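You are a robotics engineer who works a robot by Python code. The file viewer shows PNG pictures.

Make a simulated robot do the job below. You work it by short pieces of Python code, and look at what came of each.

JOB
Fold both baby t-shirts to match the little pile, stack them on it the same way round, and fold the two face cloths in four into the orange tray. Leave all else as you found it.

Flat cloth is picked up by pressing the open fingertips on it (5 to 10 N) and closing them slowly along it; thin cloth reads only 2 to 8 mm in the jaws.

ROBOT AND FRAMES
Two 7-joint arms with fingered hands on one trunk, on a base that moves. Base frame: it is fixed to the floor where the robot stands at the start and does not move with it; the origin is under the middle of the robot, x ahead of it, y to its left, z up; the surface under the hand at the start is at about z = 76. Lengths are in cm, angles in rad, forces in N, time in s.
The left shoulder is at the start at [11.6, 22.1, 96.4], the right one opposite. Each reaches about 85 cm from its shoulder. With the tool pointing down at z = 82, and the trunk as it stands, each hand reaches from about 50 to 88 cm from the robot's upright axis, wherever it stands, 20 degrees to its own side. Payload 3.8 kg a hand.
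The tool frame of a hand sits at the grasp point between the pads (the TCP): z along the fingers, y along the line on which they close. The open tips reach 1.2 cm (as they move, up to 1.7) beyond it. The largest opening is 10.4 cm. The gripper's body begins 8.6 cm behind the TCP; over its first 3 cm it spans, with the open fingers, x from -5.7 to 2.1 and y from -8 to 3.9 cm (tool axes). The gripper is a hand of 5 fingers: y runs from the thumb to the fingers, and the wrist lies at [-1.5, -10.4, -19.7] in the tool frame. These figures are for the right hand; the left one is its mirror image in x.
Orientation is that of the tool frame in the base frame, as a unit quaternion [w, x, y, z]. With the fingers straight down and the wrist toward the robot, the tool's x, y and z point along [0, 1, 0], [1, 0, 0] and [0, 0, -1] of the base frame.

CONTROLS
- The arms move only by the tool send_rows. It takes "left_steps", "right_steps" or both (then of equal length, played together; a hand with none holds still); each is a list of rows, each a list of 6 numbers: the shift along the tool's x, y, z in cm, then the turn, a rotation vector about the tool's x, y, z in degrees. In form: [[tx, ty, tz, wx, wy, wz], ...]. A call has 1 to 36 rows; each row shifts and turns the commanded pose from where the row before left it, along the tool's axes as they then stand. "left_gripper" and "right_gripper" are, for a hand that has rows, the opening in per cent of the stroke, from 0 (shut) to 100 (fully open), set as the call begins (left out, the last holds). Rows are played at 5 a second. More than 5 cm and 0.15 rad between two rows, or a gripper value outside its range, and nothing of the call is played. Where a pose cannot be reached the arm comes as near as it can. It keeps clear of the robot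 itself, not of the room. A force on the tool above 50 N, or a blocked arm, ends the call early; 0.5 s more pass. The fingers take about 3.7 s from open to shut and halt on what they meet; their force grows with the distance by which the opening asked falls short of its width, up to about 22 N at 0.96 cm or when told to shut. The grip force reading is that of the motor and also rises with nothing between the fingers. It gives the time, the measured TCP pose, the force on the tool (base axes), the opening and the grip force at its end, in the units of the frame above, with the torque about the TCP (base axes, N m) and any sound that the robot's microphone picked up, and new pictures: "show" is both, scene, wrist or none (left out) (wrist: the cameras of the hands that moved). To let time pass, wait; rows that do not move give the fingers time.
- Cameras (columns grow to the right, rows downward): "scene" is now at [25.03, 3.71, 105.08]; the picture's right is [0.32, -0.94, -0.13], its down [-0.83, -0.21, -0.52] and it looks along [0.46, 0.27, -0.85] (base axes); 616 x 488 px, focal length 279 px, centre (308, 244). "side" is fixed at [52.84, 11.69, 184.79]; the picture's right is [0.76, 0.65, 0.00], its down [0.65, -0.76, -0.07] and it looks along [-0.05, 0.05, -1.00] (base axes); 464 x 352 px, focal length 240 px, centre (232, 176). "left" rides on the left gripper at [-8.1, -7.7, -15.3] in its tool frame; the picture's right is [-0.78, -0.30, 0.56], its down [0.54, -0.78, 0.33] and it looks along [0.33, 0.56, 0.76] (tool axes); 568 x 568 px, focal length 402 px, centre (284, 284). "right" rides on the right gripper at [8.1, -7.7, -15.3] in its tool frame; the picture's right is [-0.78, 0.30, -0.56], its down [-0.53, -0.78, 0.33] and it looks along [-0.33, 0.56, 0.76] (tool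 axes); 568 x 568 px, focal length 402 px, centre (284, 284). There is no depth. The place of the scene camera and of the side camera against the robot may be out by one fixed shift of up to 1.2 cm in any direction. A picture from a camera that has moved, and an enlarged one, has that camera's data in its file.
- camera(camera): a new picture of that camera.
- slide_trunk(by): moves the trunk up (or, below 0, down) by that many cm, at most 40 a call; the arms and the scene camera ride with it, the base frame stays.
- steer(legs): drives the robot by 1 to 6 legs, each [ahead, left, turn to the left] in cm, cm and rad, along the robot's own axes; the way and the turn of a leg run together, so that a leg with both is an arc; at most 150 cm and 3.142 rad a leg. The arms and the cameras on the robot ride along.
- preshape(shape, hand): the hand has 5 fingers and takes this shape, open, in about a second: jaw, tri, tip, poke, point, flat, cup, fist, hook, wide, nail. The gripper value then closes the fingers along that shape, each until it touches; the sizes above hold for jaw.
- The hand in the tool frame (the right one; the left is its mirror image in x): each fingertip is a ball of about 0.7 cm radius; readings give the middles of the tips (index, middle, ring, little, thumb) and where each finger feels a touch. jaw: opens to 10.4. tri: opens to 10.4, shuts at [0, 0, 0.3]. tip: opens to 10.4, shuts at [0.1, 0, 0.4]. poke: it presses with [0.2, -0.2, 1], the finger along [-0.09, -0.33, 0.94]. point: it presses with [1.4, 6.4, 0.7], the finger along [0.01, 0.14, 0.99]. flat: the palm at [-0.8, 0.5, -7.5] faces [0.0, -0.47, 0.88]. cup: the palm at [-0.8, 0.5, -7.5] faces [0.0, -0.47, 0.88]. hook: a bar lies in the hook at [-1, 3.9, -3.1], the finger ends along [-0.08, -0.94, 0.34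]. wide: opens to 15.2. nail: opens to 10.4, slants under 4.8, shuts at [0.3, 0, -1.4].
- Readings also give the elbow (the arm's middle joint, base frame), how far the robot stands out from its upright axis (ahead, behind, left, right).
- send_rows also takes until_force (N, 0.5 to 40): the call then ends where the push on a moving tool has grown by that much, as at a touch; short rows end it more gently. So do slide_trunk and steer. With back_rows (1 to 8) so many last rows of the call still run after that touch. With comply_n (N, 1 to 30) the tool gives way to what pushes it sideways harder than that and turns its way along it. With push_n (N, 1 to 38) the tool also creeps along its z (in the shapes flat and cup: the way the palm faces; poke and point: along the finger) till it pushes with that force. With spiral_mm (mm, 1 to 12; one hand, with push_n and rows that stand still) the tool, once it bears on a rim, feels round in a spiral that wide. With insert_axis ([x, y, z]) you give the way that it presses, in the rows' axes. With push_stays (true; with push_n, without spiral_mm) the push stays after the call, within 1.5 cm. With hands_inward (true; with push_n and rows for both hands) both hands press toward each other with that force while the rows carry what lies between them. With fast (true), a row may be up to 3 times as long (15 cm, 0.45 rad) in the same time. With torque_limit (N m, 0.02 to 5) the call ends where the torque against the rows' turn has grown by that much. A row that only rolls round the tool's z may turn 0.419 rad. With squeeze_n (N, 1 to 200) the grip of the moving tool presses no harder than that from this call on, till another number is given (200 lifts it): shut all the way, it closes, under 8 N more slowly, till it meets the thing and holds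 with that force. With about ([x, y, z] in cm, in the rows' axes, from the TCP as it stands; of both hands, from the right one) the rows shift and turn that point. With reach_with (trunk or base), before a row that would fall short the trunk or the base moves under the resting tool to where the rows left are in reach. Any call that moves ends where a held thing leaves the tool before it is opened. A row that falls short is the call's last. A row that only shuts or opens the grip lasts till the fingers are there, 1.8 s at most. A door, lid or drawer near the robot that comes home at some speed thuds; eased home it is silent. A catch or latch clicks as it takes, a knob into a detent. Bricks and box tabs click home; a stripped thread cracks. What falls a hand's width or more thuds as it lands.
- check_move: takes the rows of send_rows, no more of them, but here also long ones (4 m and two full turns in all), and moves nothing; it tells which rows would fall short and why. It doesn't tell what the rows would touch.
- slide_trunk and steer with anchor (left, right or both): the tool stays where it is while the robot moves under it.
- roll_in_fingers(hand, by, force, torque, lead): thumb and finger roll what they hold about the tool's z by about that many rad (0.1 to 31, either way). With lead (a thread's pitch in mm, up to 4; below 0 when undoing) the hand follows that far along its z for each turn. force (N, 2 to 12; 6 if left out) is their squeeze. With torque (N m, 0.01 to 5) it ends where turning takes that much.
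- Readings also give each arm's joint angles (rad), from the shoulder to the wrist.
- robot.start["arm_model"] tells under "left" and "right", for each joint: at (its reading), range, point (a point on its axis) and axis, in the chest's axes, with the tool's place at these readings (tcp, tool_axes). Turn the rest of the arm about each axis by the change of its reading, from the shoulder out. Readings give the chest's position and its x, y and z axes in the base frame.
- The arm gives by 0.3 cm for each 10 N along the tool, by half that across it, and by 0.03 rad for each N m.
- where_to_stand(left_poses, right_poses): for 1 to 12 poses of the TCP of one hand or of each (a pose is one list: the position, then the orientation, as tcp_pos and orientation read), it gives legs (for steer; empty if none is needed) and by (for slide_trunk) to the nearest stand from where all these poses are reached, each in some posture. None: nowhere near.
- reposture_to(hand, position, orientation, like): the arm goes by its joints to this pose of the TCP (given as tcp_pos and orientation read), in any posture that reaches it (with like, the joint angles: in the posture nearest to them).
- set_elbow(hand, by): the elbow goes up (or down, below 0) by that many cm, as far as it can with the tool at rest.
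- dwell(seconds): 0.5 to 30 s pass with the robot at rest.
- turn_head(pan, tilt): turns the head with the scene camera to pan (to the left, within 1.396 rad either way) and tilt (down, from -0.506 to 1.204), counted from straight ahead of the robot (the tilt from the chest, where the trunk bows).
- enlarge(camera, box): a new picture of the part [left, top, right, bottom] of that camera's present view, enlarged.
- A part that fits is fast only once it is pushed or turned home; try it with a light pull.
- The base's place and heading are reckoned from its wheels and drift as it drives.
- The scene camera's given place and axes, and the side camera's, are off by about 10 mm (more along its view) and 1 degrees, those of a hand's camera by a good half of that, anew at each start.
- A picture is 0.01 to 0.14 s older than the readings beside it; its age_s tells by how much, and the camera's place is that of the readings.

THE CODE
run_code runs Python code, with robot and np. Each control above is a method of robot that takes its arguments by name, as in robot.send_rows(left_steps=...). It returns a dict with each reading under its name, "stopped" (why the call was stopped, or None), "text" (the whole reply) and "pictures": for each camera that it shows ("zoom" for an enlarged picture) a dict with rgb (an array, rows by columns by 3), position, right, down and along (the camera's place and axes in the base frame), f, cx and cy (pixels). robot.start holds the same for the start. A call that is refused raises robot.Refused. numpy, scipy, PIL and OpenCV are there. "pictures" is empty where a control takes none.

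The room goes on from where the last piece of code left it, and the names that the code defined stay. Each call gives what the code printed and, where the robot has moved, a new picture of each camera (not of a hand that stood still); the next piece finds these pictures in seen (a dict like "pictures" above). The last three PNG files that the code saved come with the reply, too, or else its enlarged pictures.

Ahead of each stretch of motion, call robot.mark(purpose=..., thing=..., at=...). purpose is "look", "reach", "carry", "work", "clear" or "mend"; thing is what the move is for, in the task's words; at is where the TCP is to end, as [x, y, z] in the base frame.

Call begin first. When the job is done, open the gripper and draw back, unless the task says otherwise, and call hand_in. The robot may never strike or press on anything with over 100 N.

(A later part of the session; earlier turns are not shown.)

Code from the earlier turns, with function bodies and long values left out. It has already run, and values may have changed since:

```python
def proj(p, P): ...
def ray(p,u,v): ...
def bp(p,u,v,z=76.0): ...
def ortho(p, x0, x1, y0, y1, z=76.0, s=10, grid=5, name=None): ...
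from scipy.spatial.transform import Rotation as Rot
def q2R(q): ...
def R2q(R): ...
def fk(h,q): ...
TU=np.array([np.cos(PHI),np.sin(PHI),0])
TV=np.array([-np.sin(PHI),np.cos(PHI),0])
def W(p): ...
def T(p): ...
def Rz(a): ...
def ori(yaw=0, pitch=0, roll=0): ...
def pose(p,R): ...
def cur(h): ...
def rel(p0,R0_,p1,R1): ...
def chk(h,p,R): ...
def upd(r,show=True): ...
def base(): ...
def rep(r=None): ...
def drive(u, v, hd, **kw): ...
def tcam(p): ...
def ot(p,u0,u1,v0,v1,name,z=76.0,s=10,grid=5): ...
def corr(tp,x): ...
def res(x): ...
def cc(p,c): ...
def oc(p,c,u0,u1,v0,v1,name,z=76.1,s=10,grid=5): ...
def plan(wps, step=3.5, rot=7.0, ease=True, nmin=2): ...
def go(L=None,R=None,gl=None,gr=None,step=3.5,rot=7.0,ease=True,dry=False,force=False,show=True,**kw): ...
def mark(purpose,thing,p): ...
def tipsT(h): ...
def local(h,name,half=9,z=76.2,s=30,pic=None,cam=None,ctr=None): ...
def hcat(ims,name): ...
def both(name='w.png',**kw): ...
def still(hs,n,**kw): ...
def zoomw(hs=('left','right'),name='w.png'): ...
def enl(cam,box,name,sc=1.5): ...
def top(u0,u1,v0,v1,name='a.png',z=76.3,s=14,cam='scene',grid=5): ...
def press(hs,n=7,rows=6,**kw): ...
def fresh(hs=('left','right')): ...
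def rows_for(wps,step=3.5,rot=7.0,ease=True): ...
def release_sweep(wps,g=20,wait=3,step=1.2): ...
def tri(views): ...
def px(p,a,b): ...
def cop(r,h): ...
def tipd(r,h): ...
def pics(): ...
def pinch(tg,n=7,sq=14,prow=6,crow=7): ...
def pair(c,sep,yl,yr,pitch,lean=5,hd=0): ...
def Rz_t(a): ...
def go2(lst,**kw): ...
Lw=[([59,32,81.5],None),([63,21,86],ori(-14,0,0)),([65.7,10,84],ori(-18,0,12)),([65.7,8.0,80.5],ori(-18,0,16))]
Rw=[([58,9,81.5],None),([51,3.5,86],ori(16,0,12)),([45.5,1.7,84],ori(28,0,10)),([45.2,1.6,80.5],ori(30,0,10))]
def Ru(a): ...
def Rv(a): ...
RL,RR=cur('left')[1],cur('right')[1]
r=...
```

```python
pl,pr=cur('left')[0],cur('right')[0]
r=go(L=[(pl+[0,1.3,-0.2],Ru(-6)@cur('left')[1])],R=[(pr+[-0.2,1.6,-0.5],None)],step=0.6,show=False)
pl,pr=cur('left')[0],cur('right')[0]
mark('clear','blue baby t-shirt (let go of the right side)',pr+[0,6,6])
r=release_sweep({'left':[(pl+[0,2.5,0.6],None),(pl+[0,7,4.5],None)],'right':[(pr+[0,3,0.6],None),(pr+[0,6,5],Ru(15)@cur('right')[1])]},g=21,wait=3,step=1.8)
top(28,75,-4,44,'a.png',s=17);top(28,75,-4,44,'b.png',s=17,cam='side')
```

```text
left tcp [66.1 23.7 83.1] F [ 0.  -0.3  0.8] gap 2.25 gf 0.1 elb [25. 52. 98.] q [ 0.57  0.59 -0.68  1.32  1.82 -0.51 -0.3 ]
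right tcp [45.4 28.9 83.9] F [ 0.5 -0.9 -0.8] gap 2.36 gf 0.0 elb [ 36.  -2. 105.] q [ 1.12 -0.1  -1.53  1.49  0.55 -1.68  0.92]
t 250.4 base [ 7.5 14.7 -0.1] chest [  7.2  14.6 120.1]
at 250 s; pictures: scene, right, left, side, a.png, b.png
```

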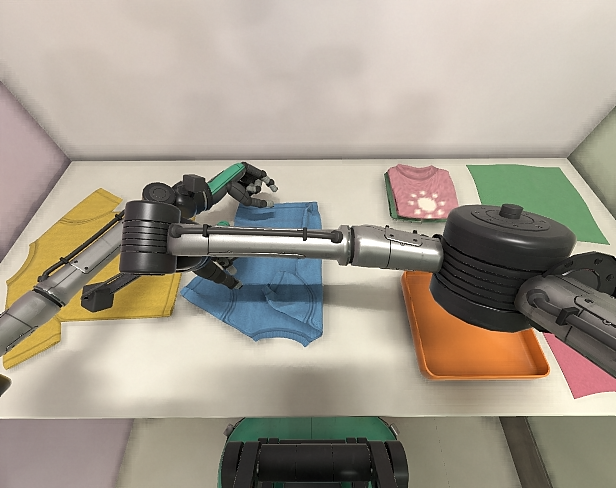

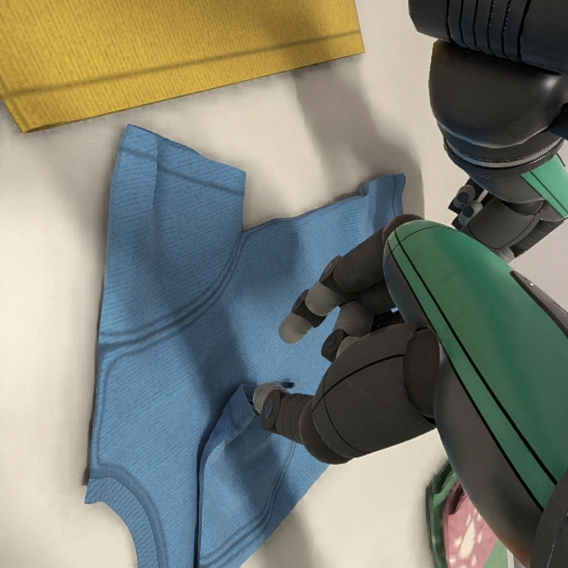

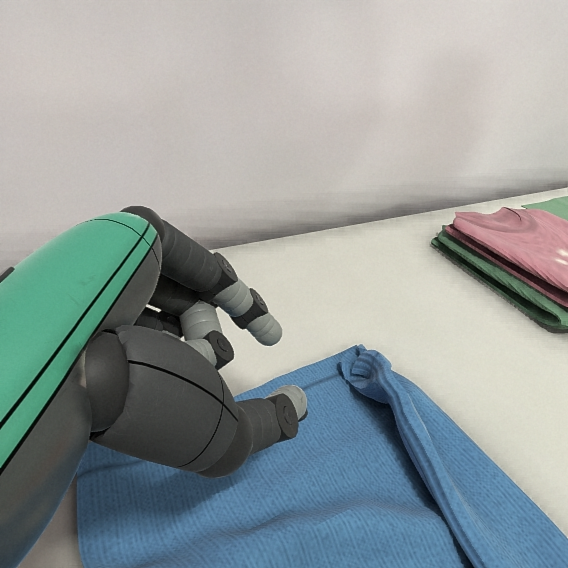

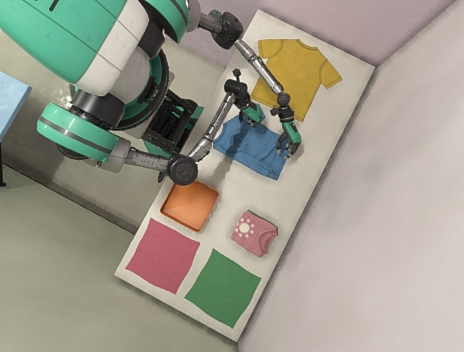

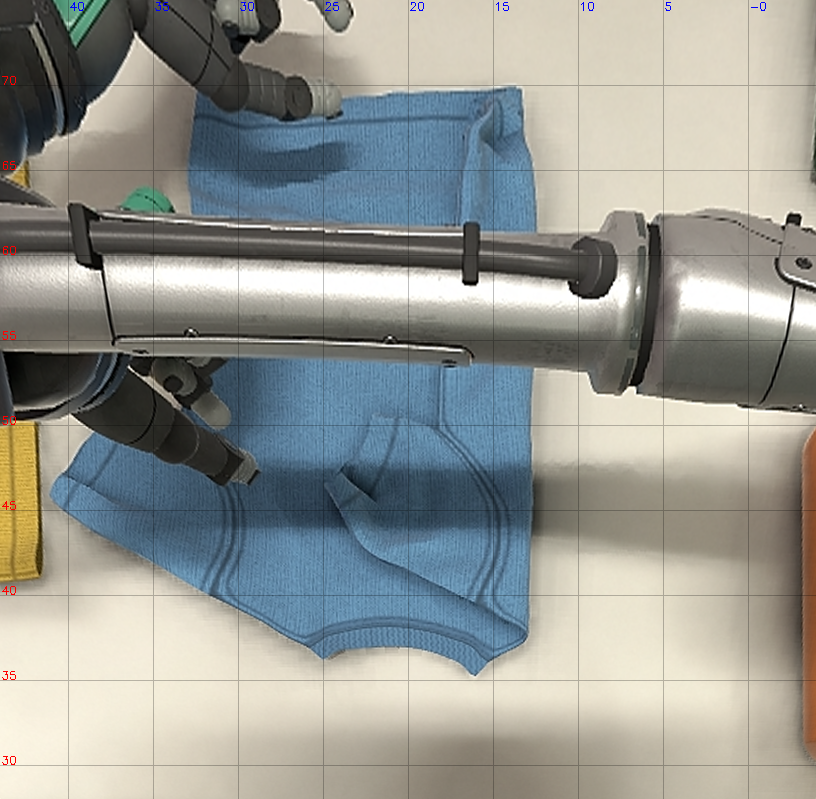

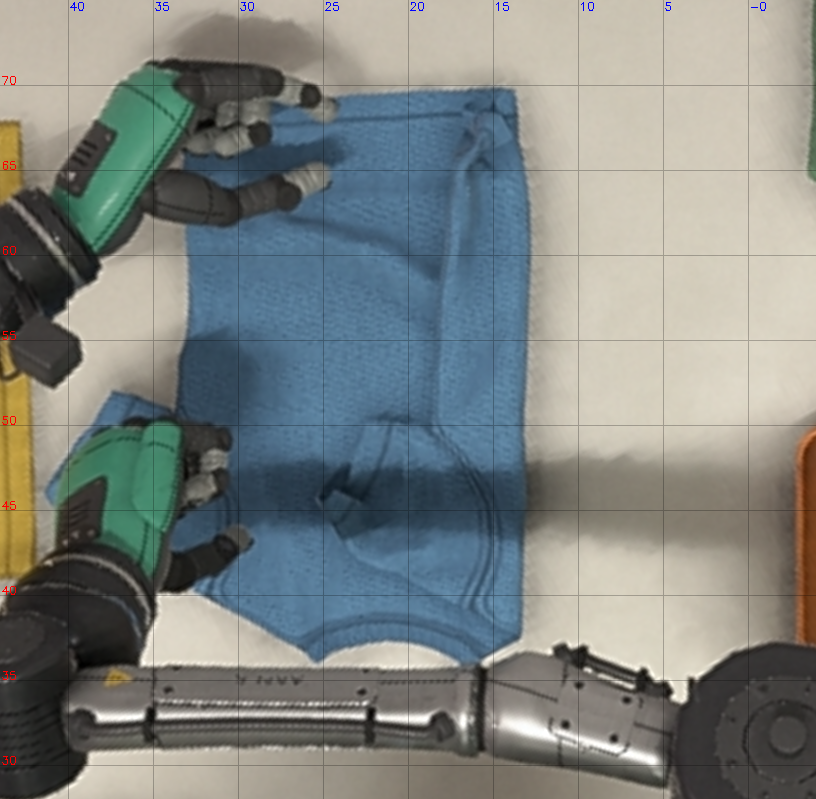

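```python
mark('reach','blue baby t-shirt (left sleeve and hem corner)',[45.3,38.4,78])
r=go(L=[([66.5,29,83.5],ori(-10,0,-32)),([66.6,31.6,80.5],ori(-6,0,-24))],R=[([45.3,35,84],ori(48,-3,-8)),([45.3,38.3,80.5],ori(56,0,0))],step=2.0)
if r: fresh(); both(z=76.5)
```

```text
left tcp [66.5 31.5 80.5] F [-0.1 -0.4  0. ] gap 2.25 gf 0.0 elb [ 28.  55. 104.] q [ 0.83  0.77 -0.98  1.41  1.15 -0.68  0.47]
right tcp [45.3 38.3 80.5] F [ 0.3 -0.5 -0.3] gap 2.36 gf 0.2 elb [ 35.  -4. 103.] q [ 1.04 -0.04 -1.53  1.44  0.6  -0.99  0.6 ]
t 252.4 base [ 7.5 14.7 -0.1] chest [  7.2  14.6 120. ]
at 252 s; pictures: scene, right, left, side, w.png
```

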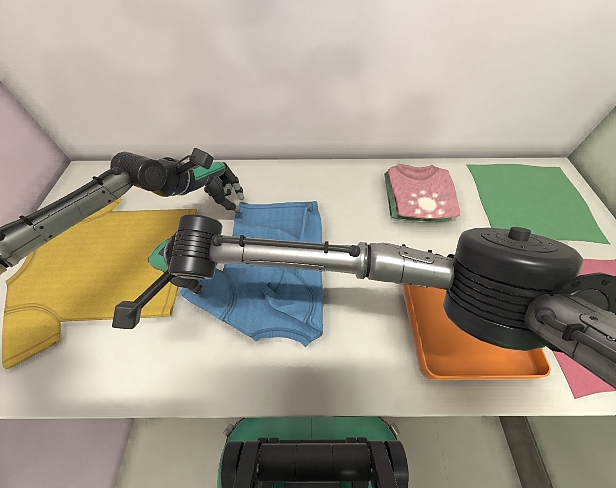

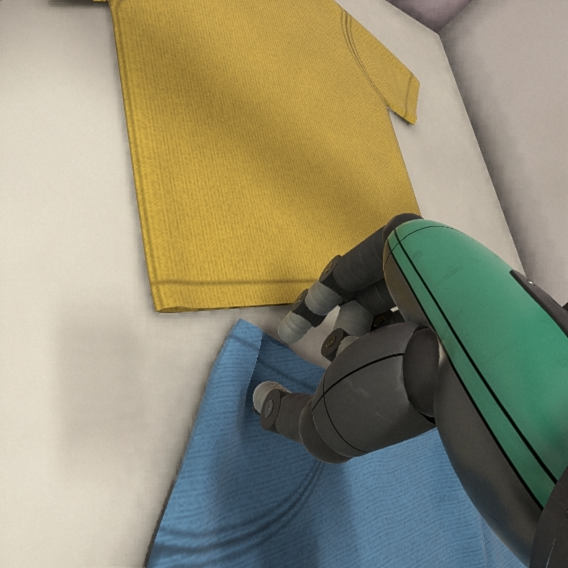

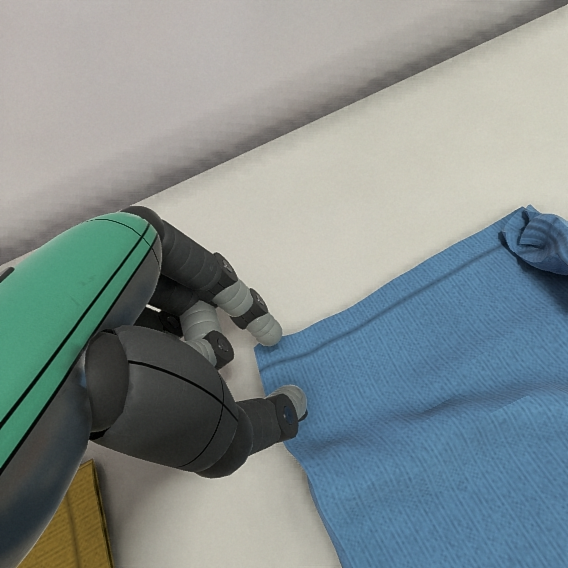

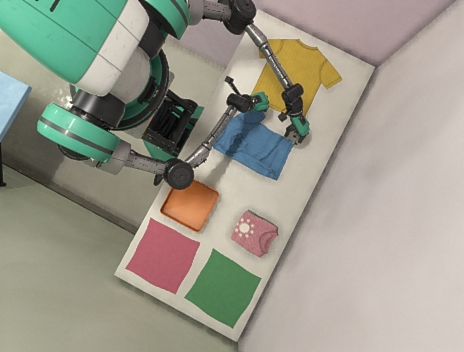

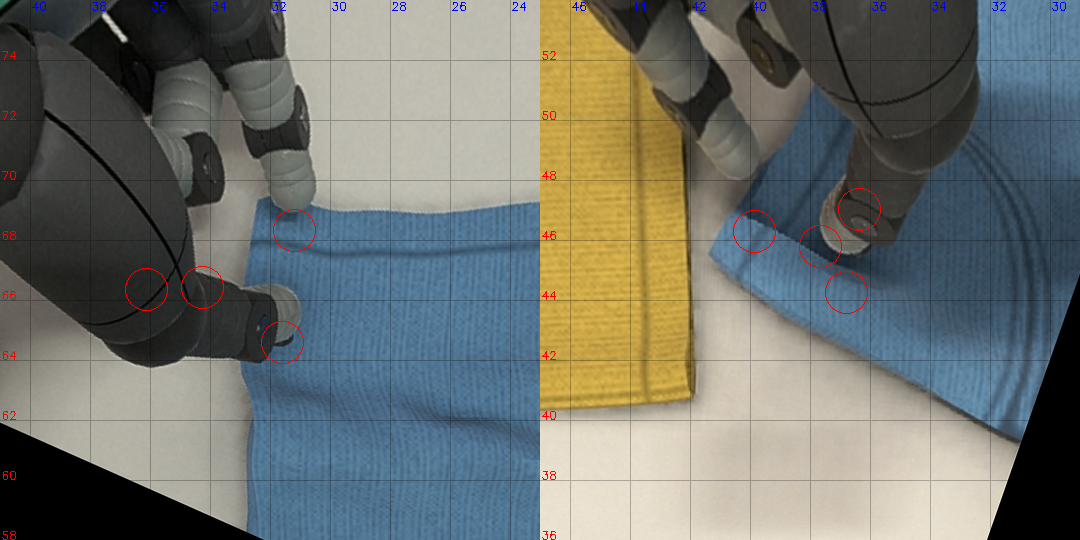

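```python
r=pinch({'left':[66.4,31.8,78.0],'right':[45.1,38.3,78.1]},n=6)
if r:
    mark('work','blue baby t-shirt (fold the left side in)',[45.3,19,79.3])
    RL,RR=cur('left')[1],cur('right')[1]
    r=go(L=[([66.5,31.4,79.3],Ru(6)@RL),([66.6,30,80.8],Ru(18)@RL),([66.7,27.8,81.2],Ru(32)@RL),([66.7,26,80.3],Ru(46)@RL),([66.7,25,78.9],Ru(56)@RL)],
         R=[([45.1,37,82],Ru(2)@RR),([45.2,33,85.8],Ru(10)@RR),([45.3,27.6,87],Ru(20)@RR),([45.4,22,84],Ru(30)@RR),([45.5,19.2,79.6],Ru(38)@RR)],step=1.8)
top(28,75,-4,44,'a.png',s=17);top(28,75,-4,44,'b.png',s=17,cam='side')
```

```text
left pressed at [66.4 31.5 77.5] cop [1.3, -1.3, 5.8]
right pressed at [45.  38.3 77.6] cop [0.7, 0.1, 6.8]
left shut d [1.05 6.4 ] gap 0.0 gf 13.8 z 77.41
right shut d [1.3  6.34] gap 0.0 gf 14.0 z 77.69
left tcp [66.7 25.  78.5] F [-0.8 -0.1 -0.2] gap 0.0 gf 14.3 elb [ 36.  40. 104.] q [ 1.09  0.22 -1.38  1.15  0.28 -1.41  0.79]
right tcp [45.6 19.1 79.3] F [-0.1  0.6 -0.6] gap 0.0 gf 14.0 elb [ 28. -26. 105.] q [ 0.96  0.8  -1.69  1.81  0.86  0.12  0.4 ]
t 262.5 base [ 7.5 14.7 -0.1] chest [  7.2  14.6 119.9]
at 263 s; pictures: scene, right, left, side, a.png, b.png
```

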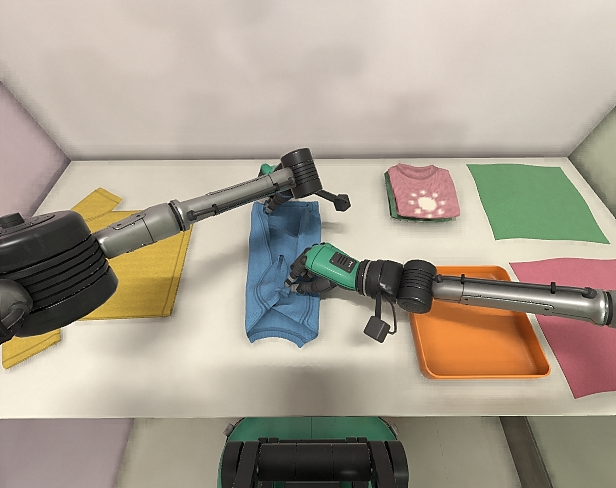

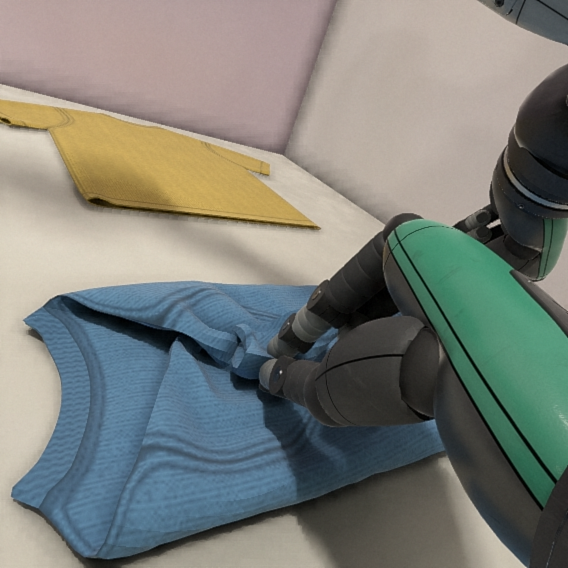

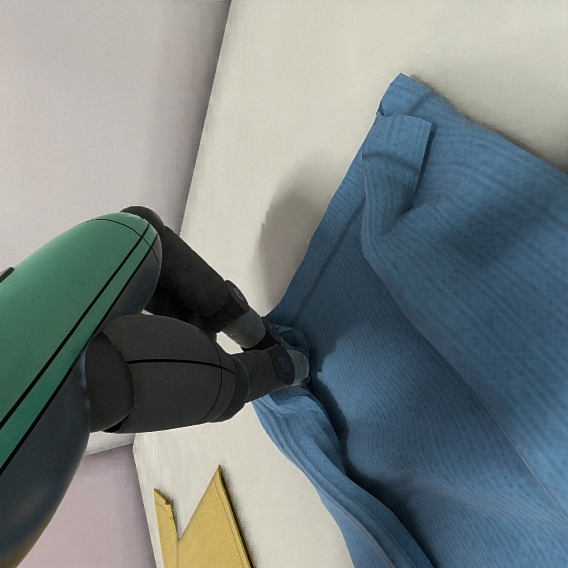

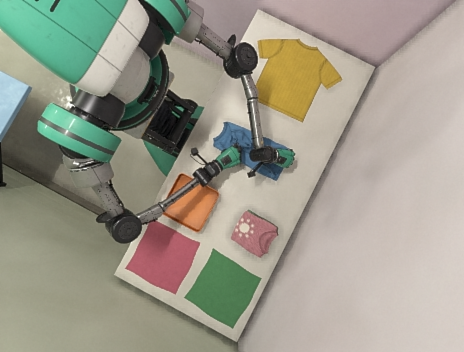

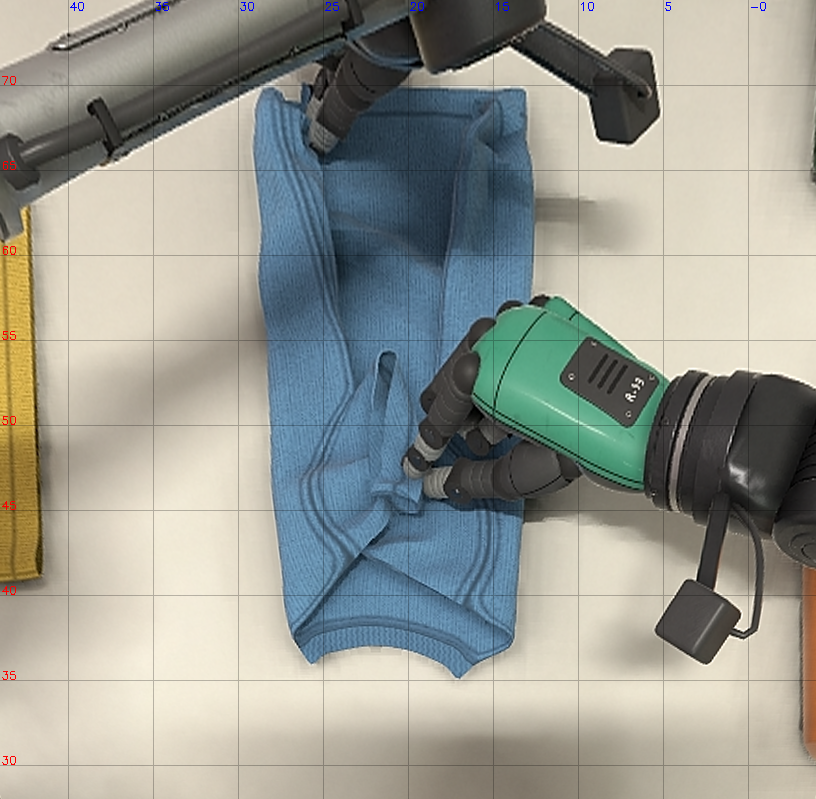

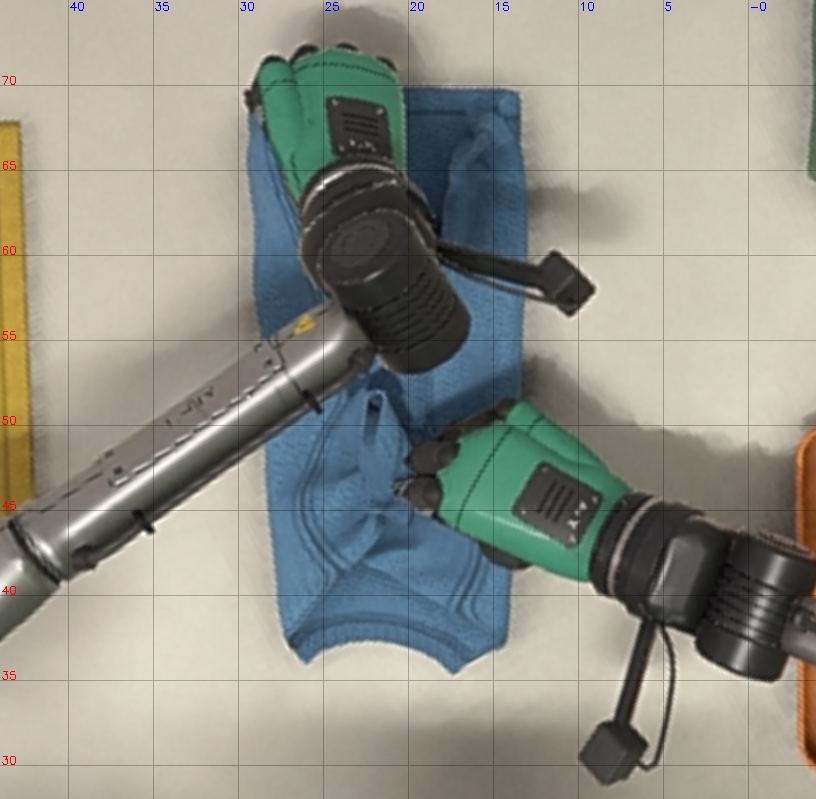

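```python
pl,pr=cur('left')[0],cur('right')[0]
r=go(L=[(pl+[0.2,-2.5,0.1],Ru(4)@cur('left')[1])],step=0.7,show=False)
top(28,75,-4,44,'b.png',s=17)
pl=cur('left')[0]
mark('clear','blue baby t-shirt (let go of the left side)',pr+[0,-6,6])
r=release_sweep({'left':[(pl+[0,-2.3,0.5],None),(pl+[-1,-3,4],Ru(-15)@cur('left')[1]),(pl+[-6,5,9],ori(-20,0,0))],'right':[(pr+[0,-3,0.3],None),(pr+[0,-6,4],Ru(-10)@cur('right')[1]),(pr+[-2,-9,7],ori(45,12,10))]},g=21,wait=3,step=2.2)
top(28,75,-4,44,'a.png',s=17)
```

```text
left tcp [60.9 27.6 87.7] F [ 0.2 -0.6  0.4] gap 2.36 gf 0.1 elb [ 28.  56. 106.] q [ 0.92  0.81 -1.04  1.84  0.74 -1.09  0.59]
right tcp [43.6 10.1 86.3] F [-0.1  0.1 -0.7] gap 2.43 gf 0.0 elb [ 24. -33. 111.] q [ 1.09  1.13 -1.58  2.3   0.61 -0.53  0.76]
t 271.5 base [ 7.5 14.7 -0.1] chest [  7.2  14.6 120. ]
at 272 s; pictures: scene, right, left, side, b.png, a.png
```

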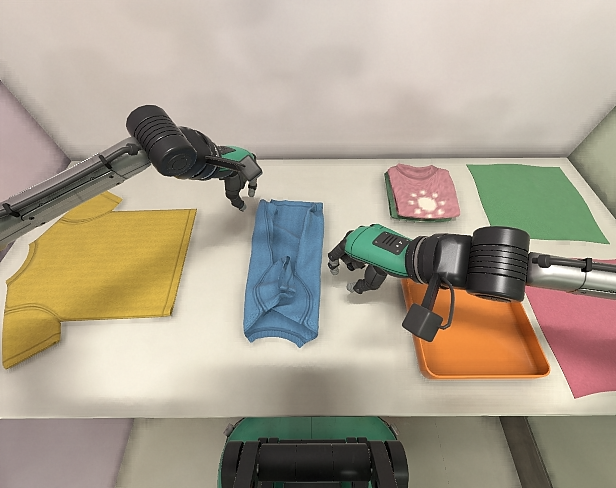

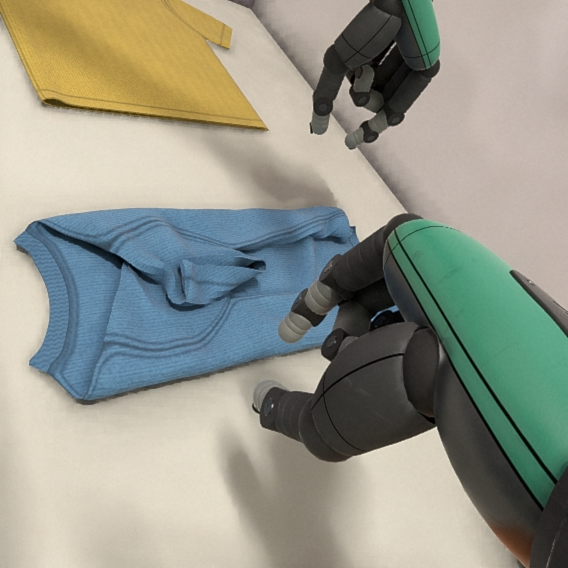

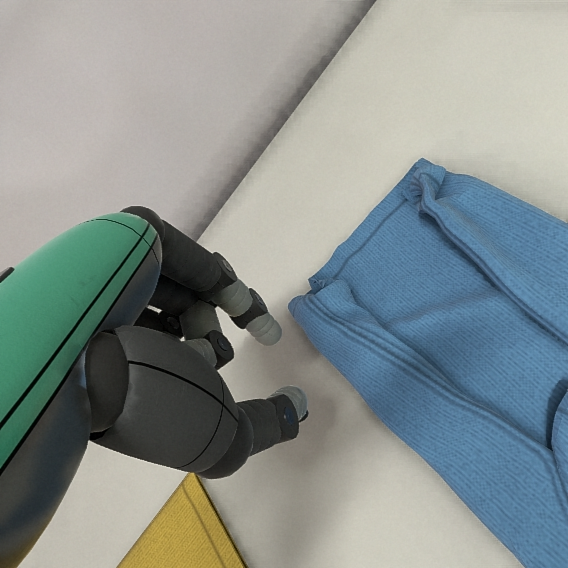

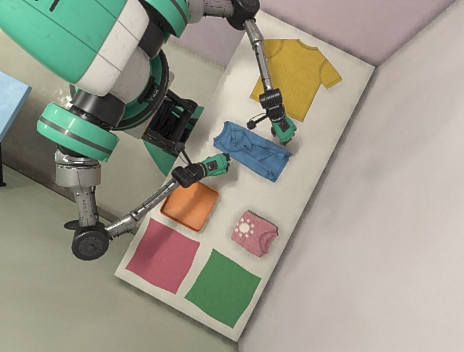

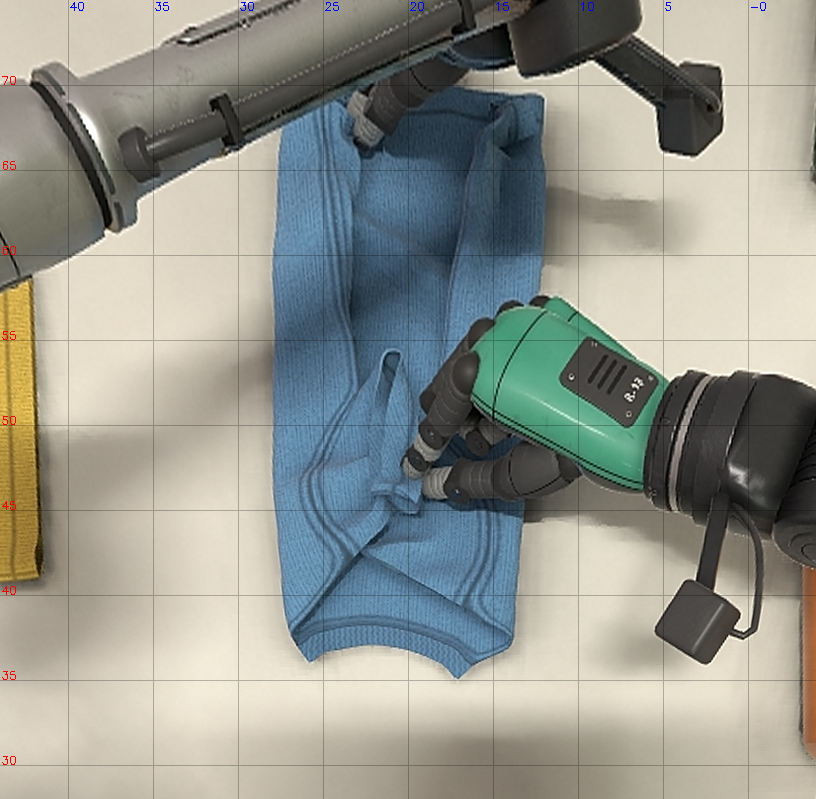

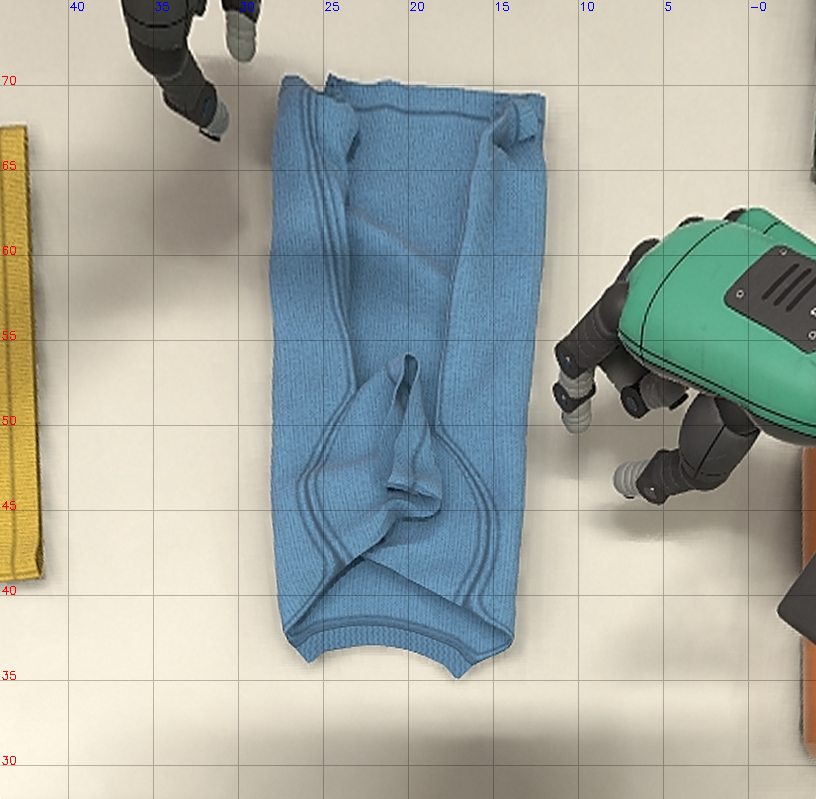

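```python
mark('work','blue baby t-shirt (brush the cuff flat)',[48.3,16,78.4])
r=go(L=[([60,27.5,84],ori(-45,0,-5)),([59.5,27,81],ori(-62,0,-4)),([59.5,26.8,78.3],ori(-62,0,-4))],
     R=[([46,17,86],ori(25,5,12)),([48,23.3,84],ori(12,0,14)),([48.2,24,79.6],ori(12,0,14))],gr=33,step=2.4,show=False)
if r:
    r=press(['left'],3,5); print(cur('left')[0],cop(r,'left'))
    r=go(R=[([48.2,21.5,78.7],None),([48.2,18.5,78.3],None),([48.2,16,78.3],None),([48,15,80.5],None),([46,13.5,84],ori(25,5,10))],step=1.3)
    top(28,75,-4,44,'a.png',s=17)
```

```text
[59.43643391 26.74853499 77.72      ] (np.float64(9.1), np.float64(-5.9), np.float64(1.1))
left tcp [59.4 26.7 77.8] F [-0.1 -0.8  2.3] gap 1.89 gf 0.1 elb [ 29.  54. 104.] q [ 0.89  0.7  -1.09  1.41  1.46 -0.9  -0.63]
right tcp [46.  13.5 84.1] F [ 0.1 -0.1 -0.4] gap 3.53 gf 0.1 elb [ 28. -27. 106.] q [ 0.99  0.85 -1.49  2.21  0.39 -0.98  1.19]
t 278.5 base [ 7.5 14.7 -0.1] chest [  7.2  14.6 120. ]
at 278 s; pictures: scene, right, left, side, a.png
```

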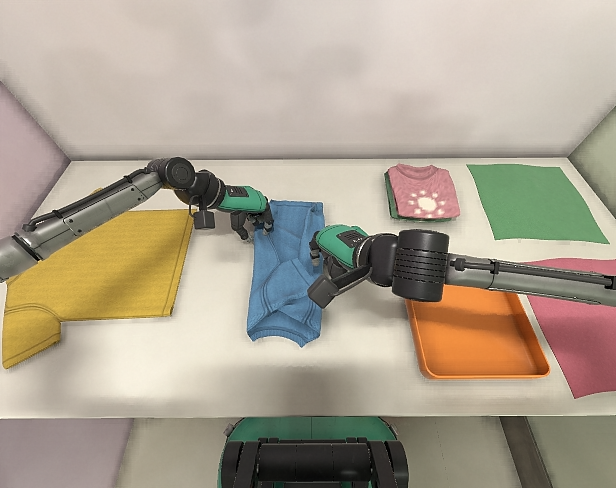

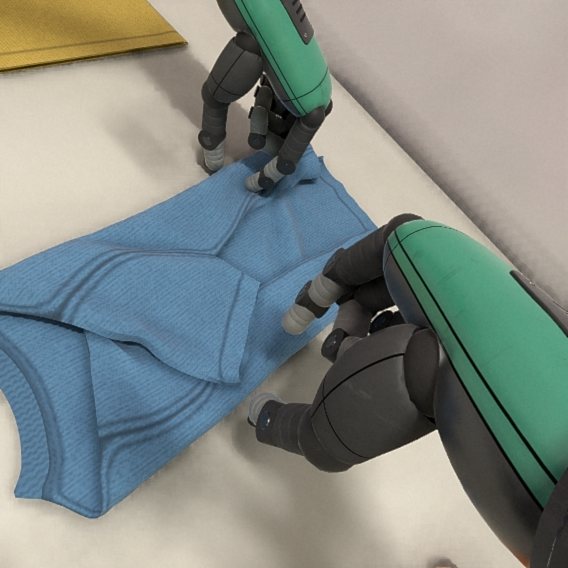

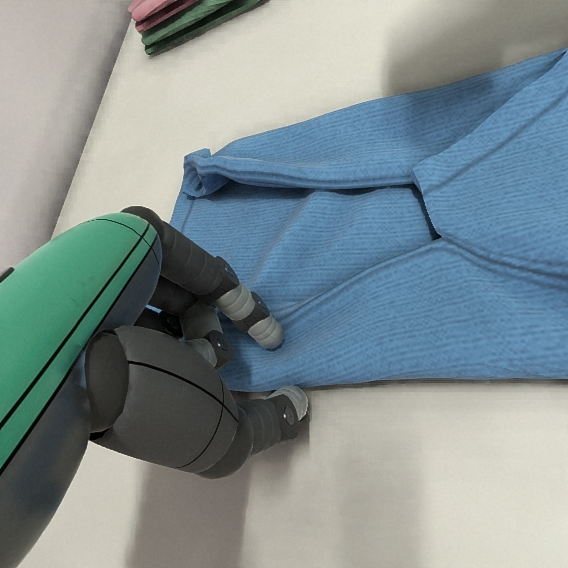

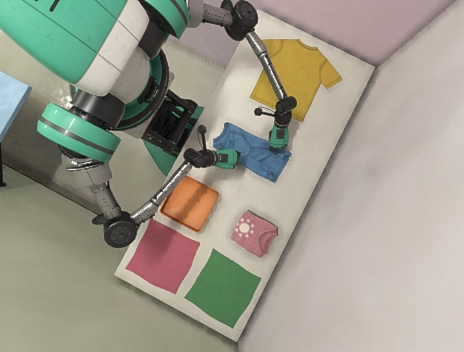

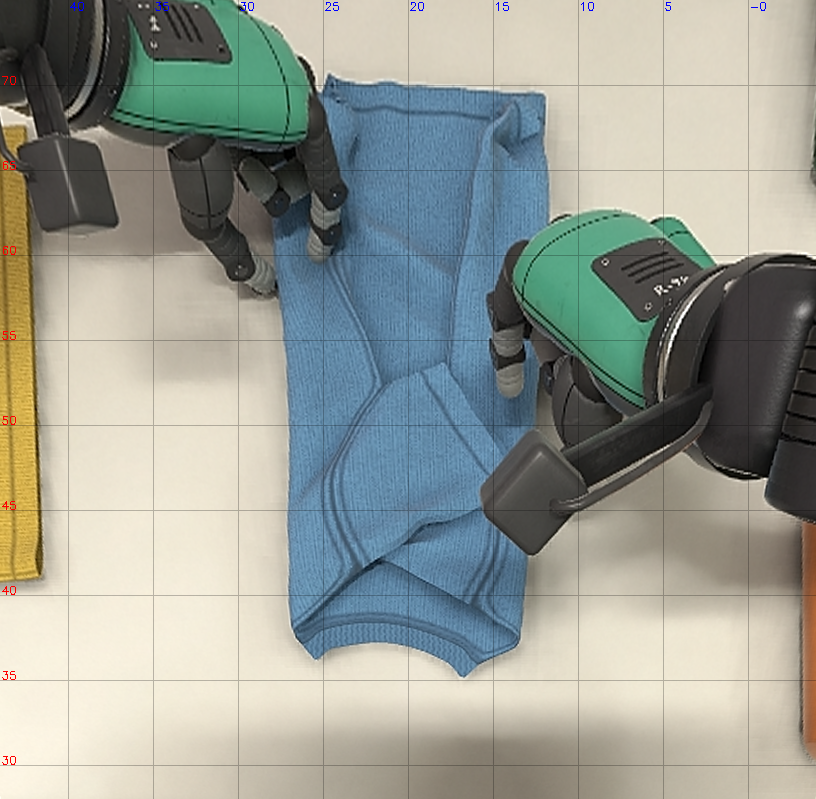

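```python
mark('reach','blue baby t-shirt (shoulders)',[39.8,25.6,78])
r=go(L=[([59,26.7,81],None),([50,23,85],ori(-45,0,-6))],R=[([44,11.5,84.5],ori(30,3,9)),([40,9.3,84],ori(36,0,8))],gl=21,gr=21,step=2.6,show=False)
r=drive(11.5,20,0)
r=go(L=[([43,26,83.5],ori(-38,0,-7)),([39.9,25.6,80.7],ori(-35,0,-7))],R=[([41.5,14.6,83],ori(35,0,7)),([39.4,14.8,80.7],ori(35,0,7))],step=2.2)
if r: fresh(); both(z=76.7)
```

```text
STOPPED: stopped in leg 1: the robot was blocked (the scanner: something stands in the base's way); the commanded pose is now the measured one
left tcp [51.5 25.1 85. ] F [ 0.1 -0.5  0. ] gap 2.39 gf 0.1 elb [ 26.  61. 106.] q [ 0.8   0.94 -1.08  2.05  1.   -0.92  0.25]
right tcp [41.6 11.5 83.9] F [ 0.2 -0.3 -0.4] gap 2.07 gf 0.1 elb [ 27. -29. 110.] q [ 1.03  1.05 -1.57  2.37  0.54 -0.88  0.96]
t 283.4 base [ 9.  16.7  0.1] chest [  8.8  16.7 120. ]
left tcp [39.8 25.6 80.8] F [-0.1 -0.3  0.2] gap 2.39 gf 0.1 elb [ 19.  64. 106.] q [ 0.45  1.12 -1.1   2.38  0.45 -0.87  0.74]
right tcp [39.4 14.8 80.7] F [ 0.1 -0.2 -0.4] gap 2.07 gf 0.1 elb [ 28. -26. 106.] q [ 0.92  0.9  -1.6   2.33  0.31 -0.99  1.09]
t 285.4 base [ 9.  16.7  0.1] chest [  8.7  16.7 120. ]
at 285 s; pictures: scene, right, left, side, w.png
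```

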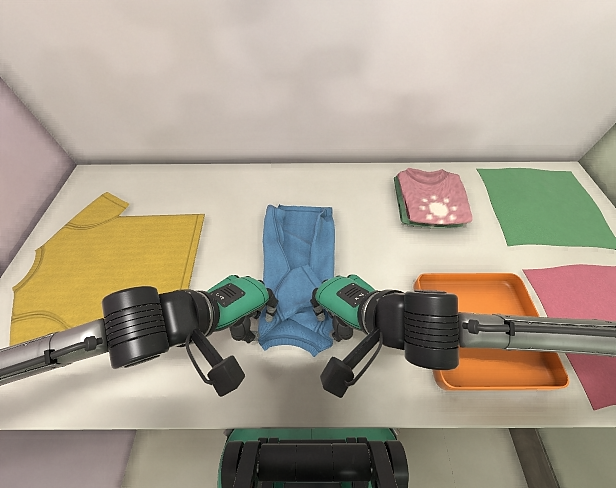

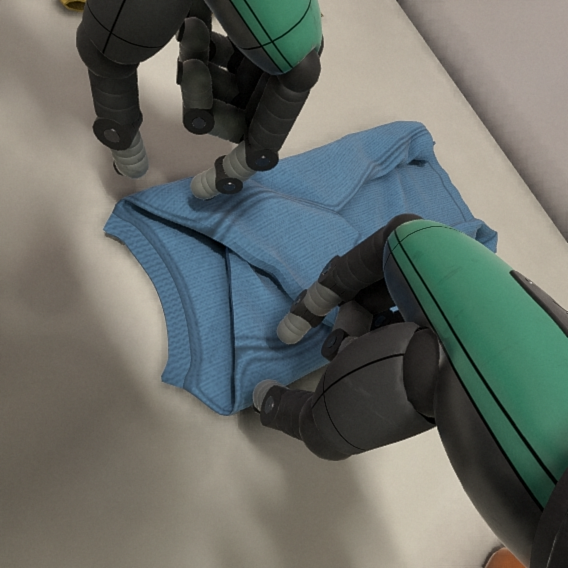

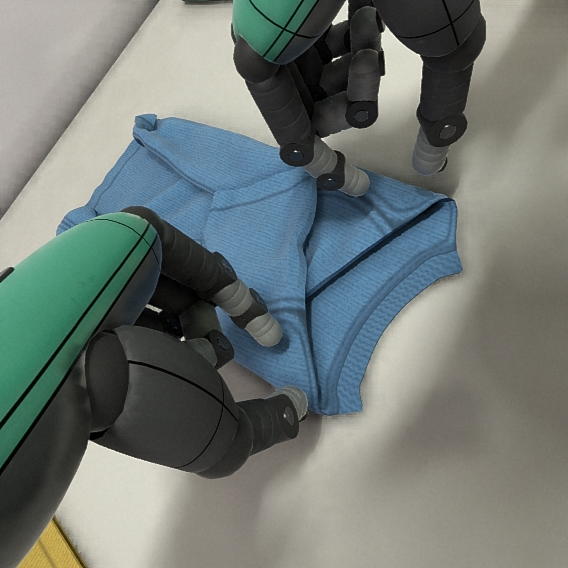

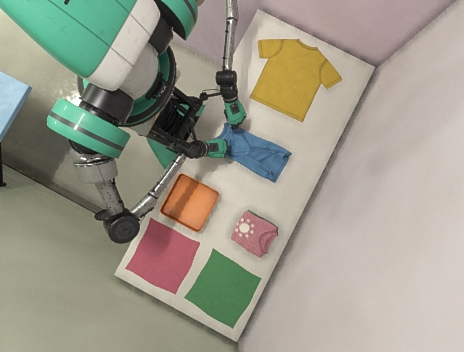

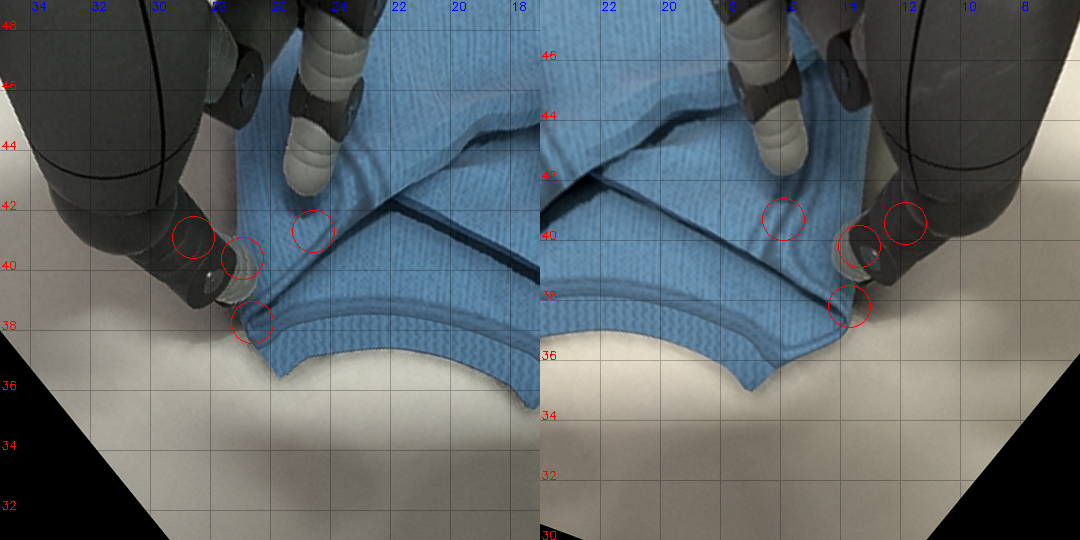

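```python
r=pinch({'left':[39.9,25.3,78.3],'right':[39.3,15.2,78.3]},n=7)
if r:
    mark('work','blue baby t-shirt (fold in half)',[67,25.2,80.5])
    RL,RR=cur('left')[1],cur('right')[1]
    r=go(L=[([40.3,25.5,80.5],Rv(4)@RL),([41.5,25.6,84],Rv(10)@RL)],R=[([39.8,15,80.5],Rv(4)@RR),([41,14.9,84],Rv(10)@RR)],step=1.6)
    print('tool z',T(cur('left')[1][:,2]).round(2))
    zoomw()
```

```text
left pressed at [39.9 25.2 77.5] cop [0.8, 0.1, 6.9]
right pressed at [39.3 15.4 77.7] cop [0.6, -0.0, 6.6]
left shut d [0.88 6.01] gap 0.79 gf 14.1 z 77.3
right shut d [1.22 6.47] gap 0.0 gf 13.6 z 77.76
STOPPED: stopped in row 4 (left hand): the held thing left the tool; the commanded pose is now the measured one
left tcp [40.7 25.7 81.6] F [ 0.1 -0.3  0.3] gap 0.0 gf 4.8 elb [ 21.  63. 106.] q [ 0.54  1.09 -1.08  2.33  0.69 -0.94  0.66]
right tcp [40.3 14.9 81.6] F [ 0.3 -0.5 -0.6] gap 0.0 gf 13.9 elb [ 29. -26. 107.] q [ 0.98  0.88 -1.55  2.28  0.56 -0.98  1.  ]
t 292.5 base [ 9.  16.7  0.1] chest [  8.8  16.7 120. ]
tool z [-0.18 -0.1  -0.98]
at 293 s; pictures: scene, right, left, side, w.png
```

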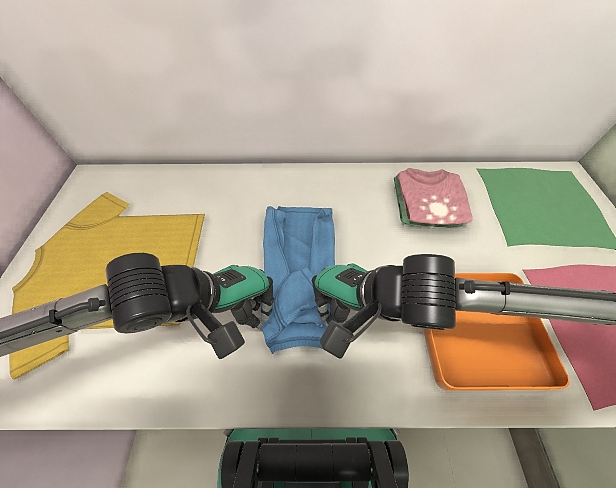

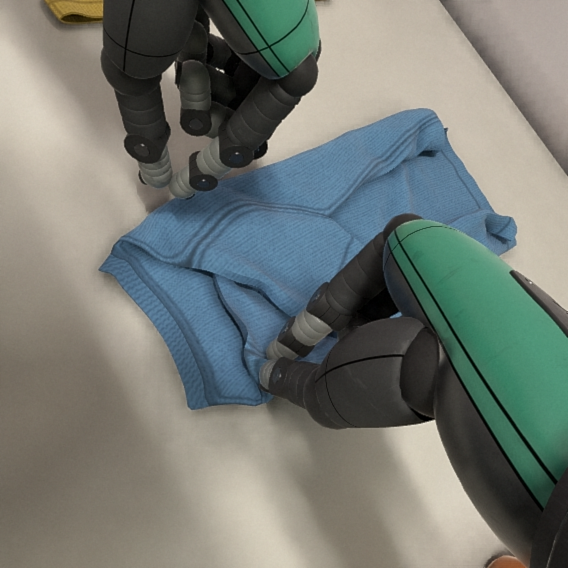

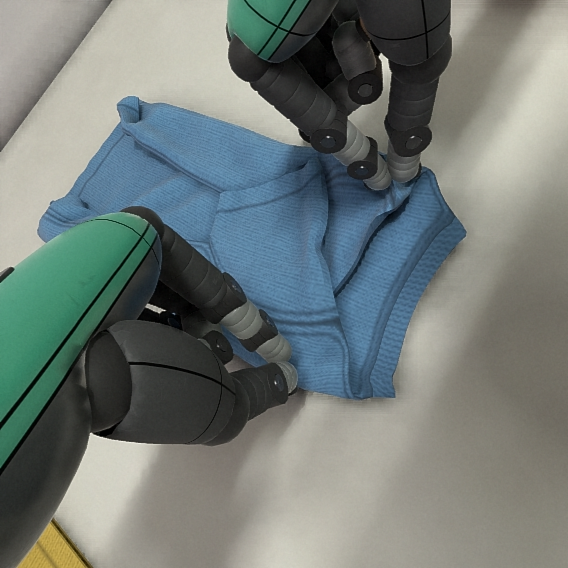

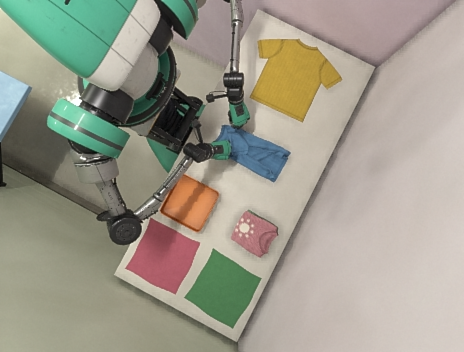

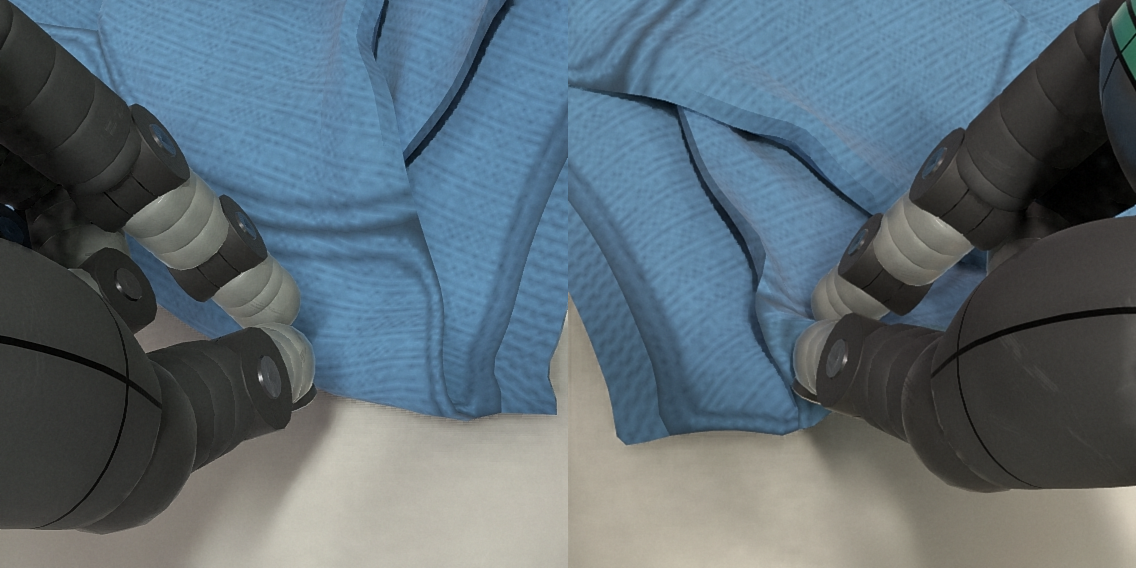

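```python
mark('mend','blue baby t-shirt (pinch the left shoulder again)',[39.6,24.3,78])
r=go(L=[([39.7,24.8,80.7],ori(-30,0,-12))],R=[([39.4,14.9,78.6],ori(37,0,12))],gl=26,step=0.8)
fresh(); local('left','w.png',z=76.8,half=8,s=34)
```

```text
left tcp [39.8 24.8 80.7] F [-0.2 -0.6  0.5] gap 2.66 gf 0.0 elb [ 19.  64. 105.] q [ 0.41  1.1  -1.07  2.37  0.45 -0.84  0.84]
right tcp [39.4 14.9 78.6] F [ 0.2 -0.4 -0.4] gap 0.0 gf 13.9 elb [ 27. -27. 106.] q [ 0.88  0.92 -1.58  2.25  0.39 -0.83  1.02]
t 294.2 base [ 9.  16.7  0.1] chest [  8.8  16.7 120. ]
at 294 s; pictures: scene, right, left, side, w.png
```

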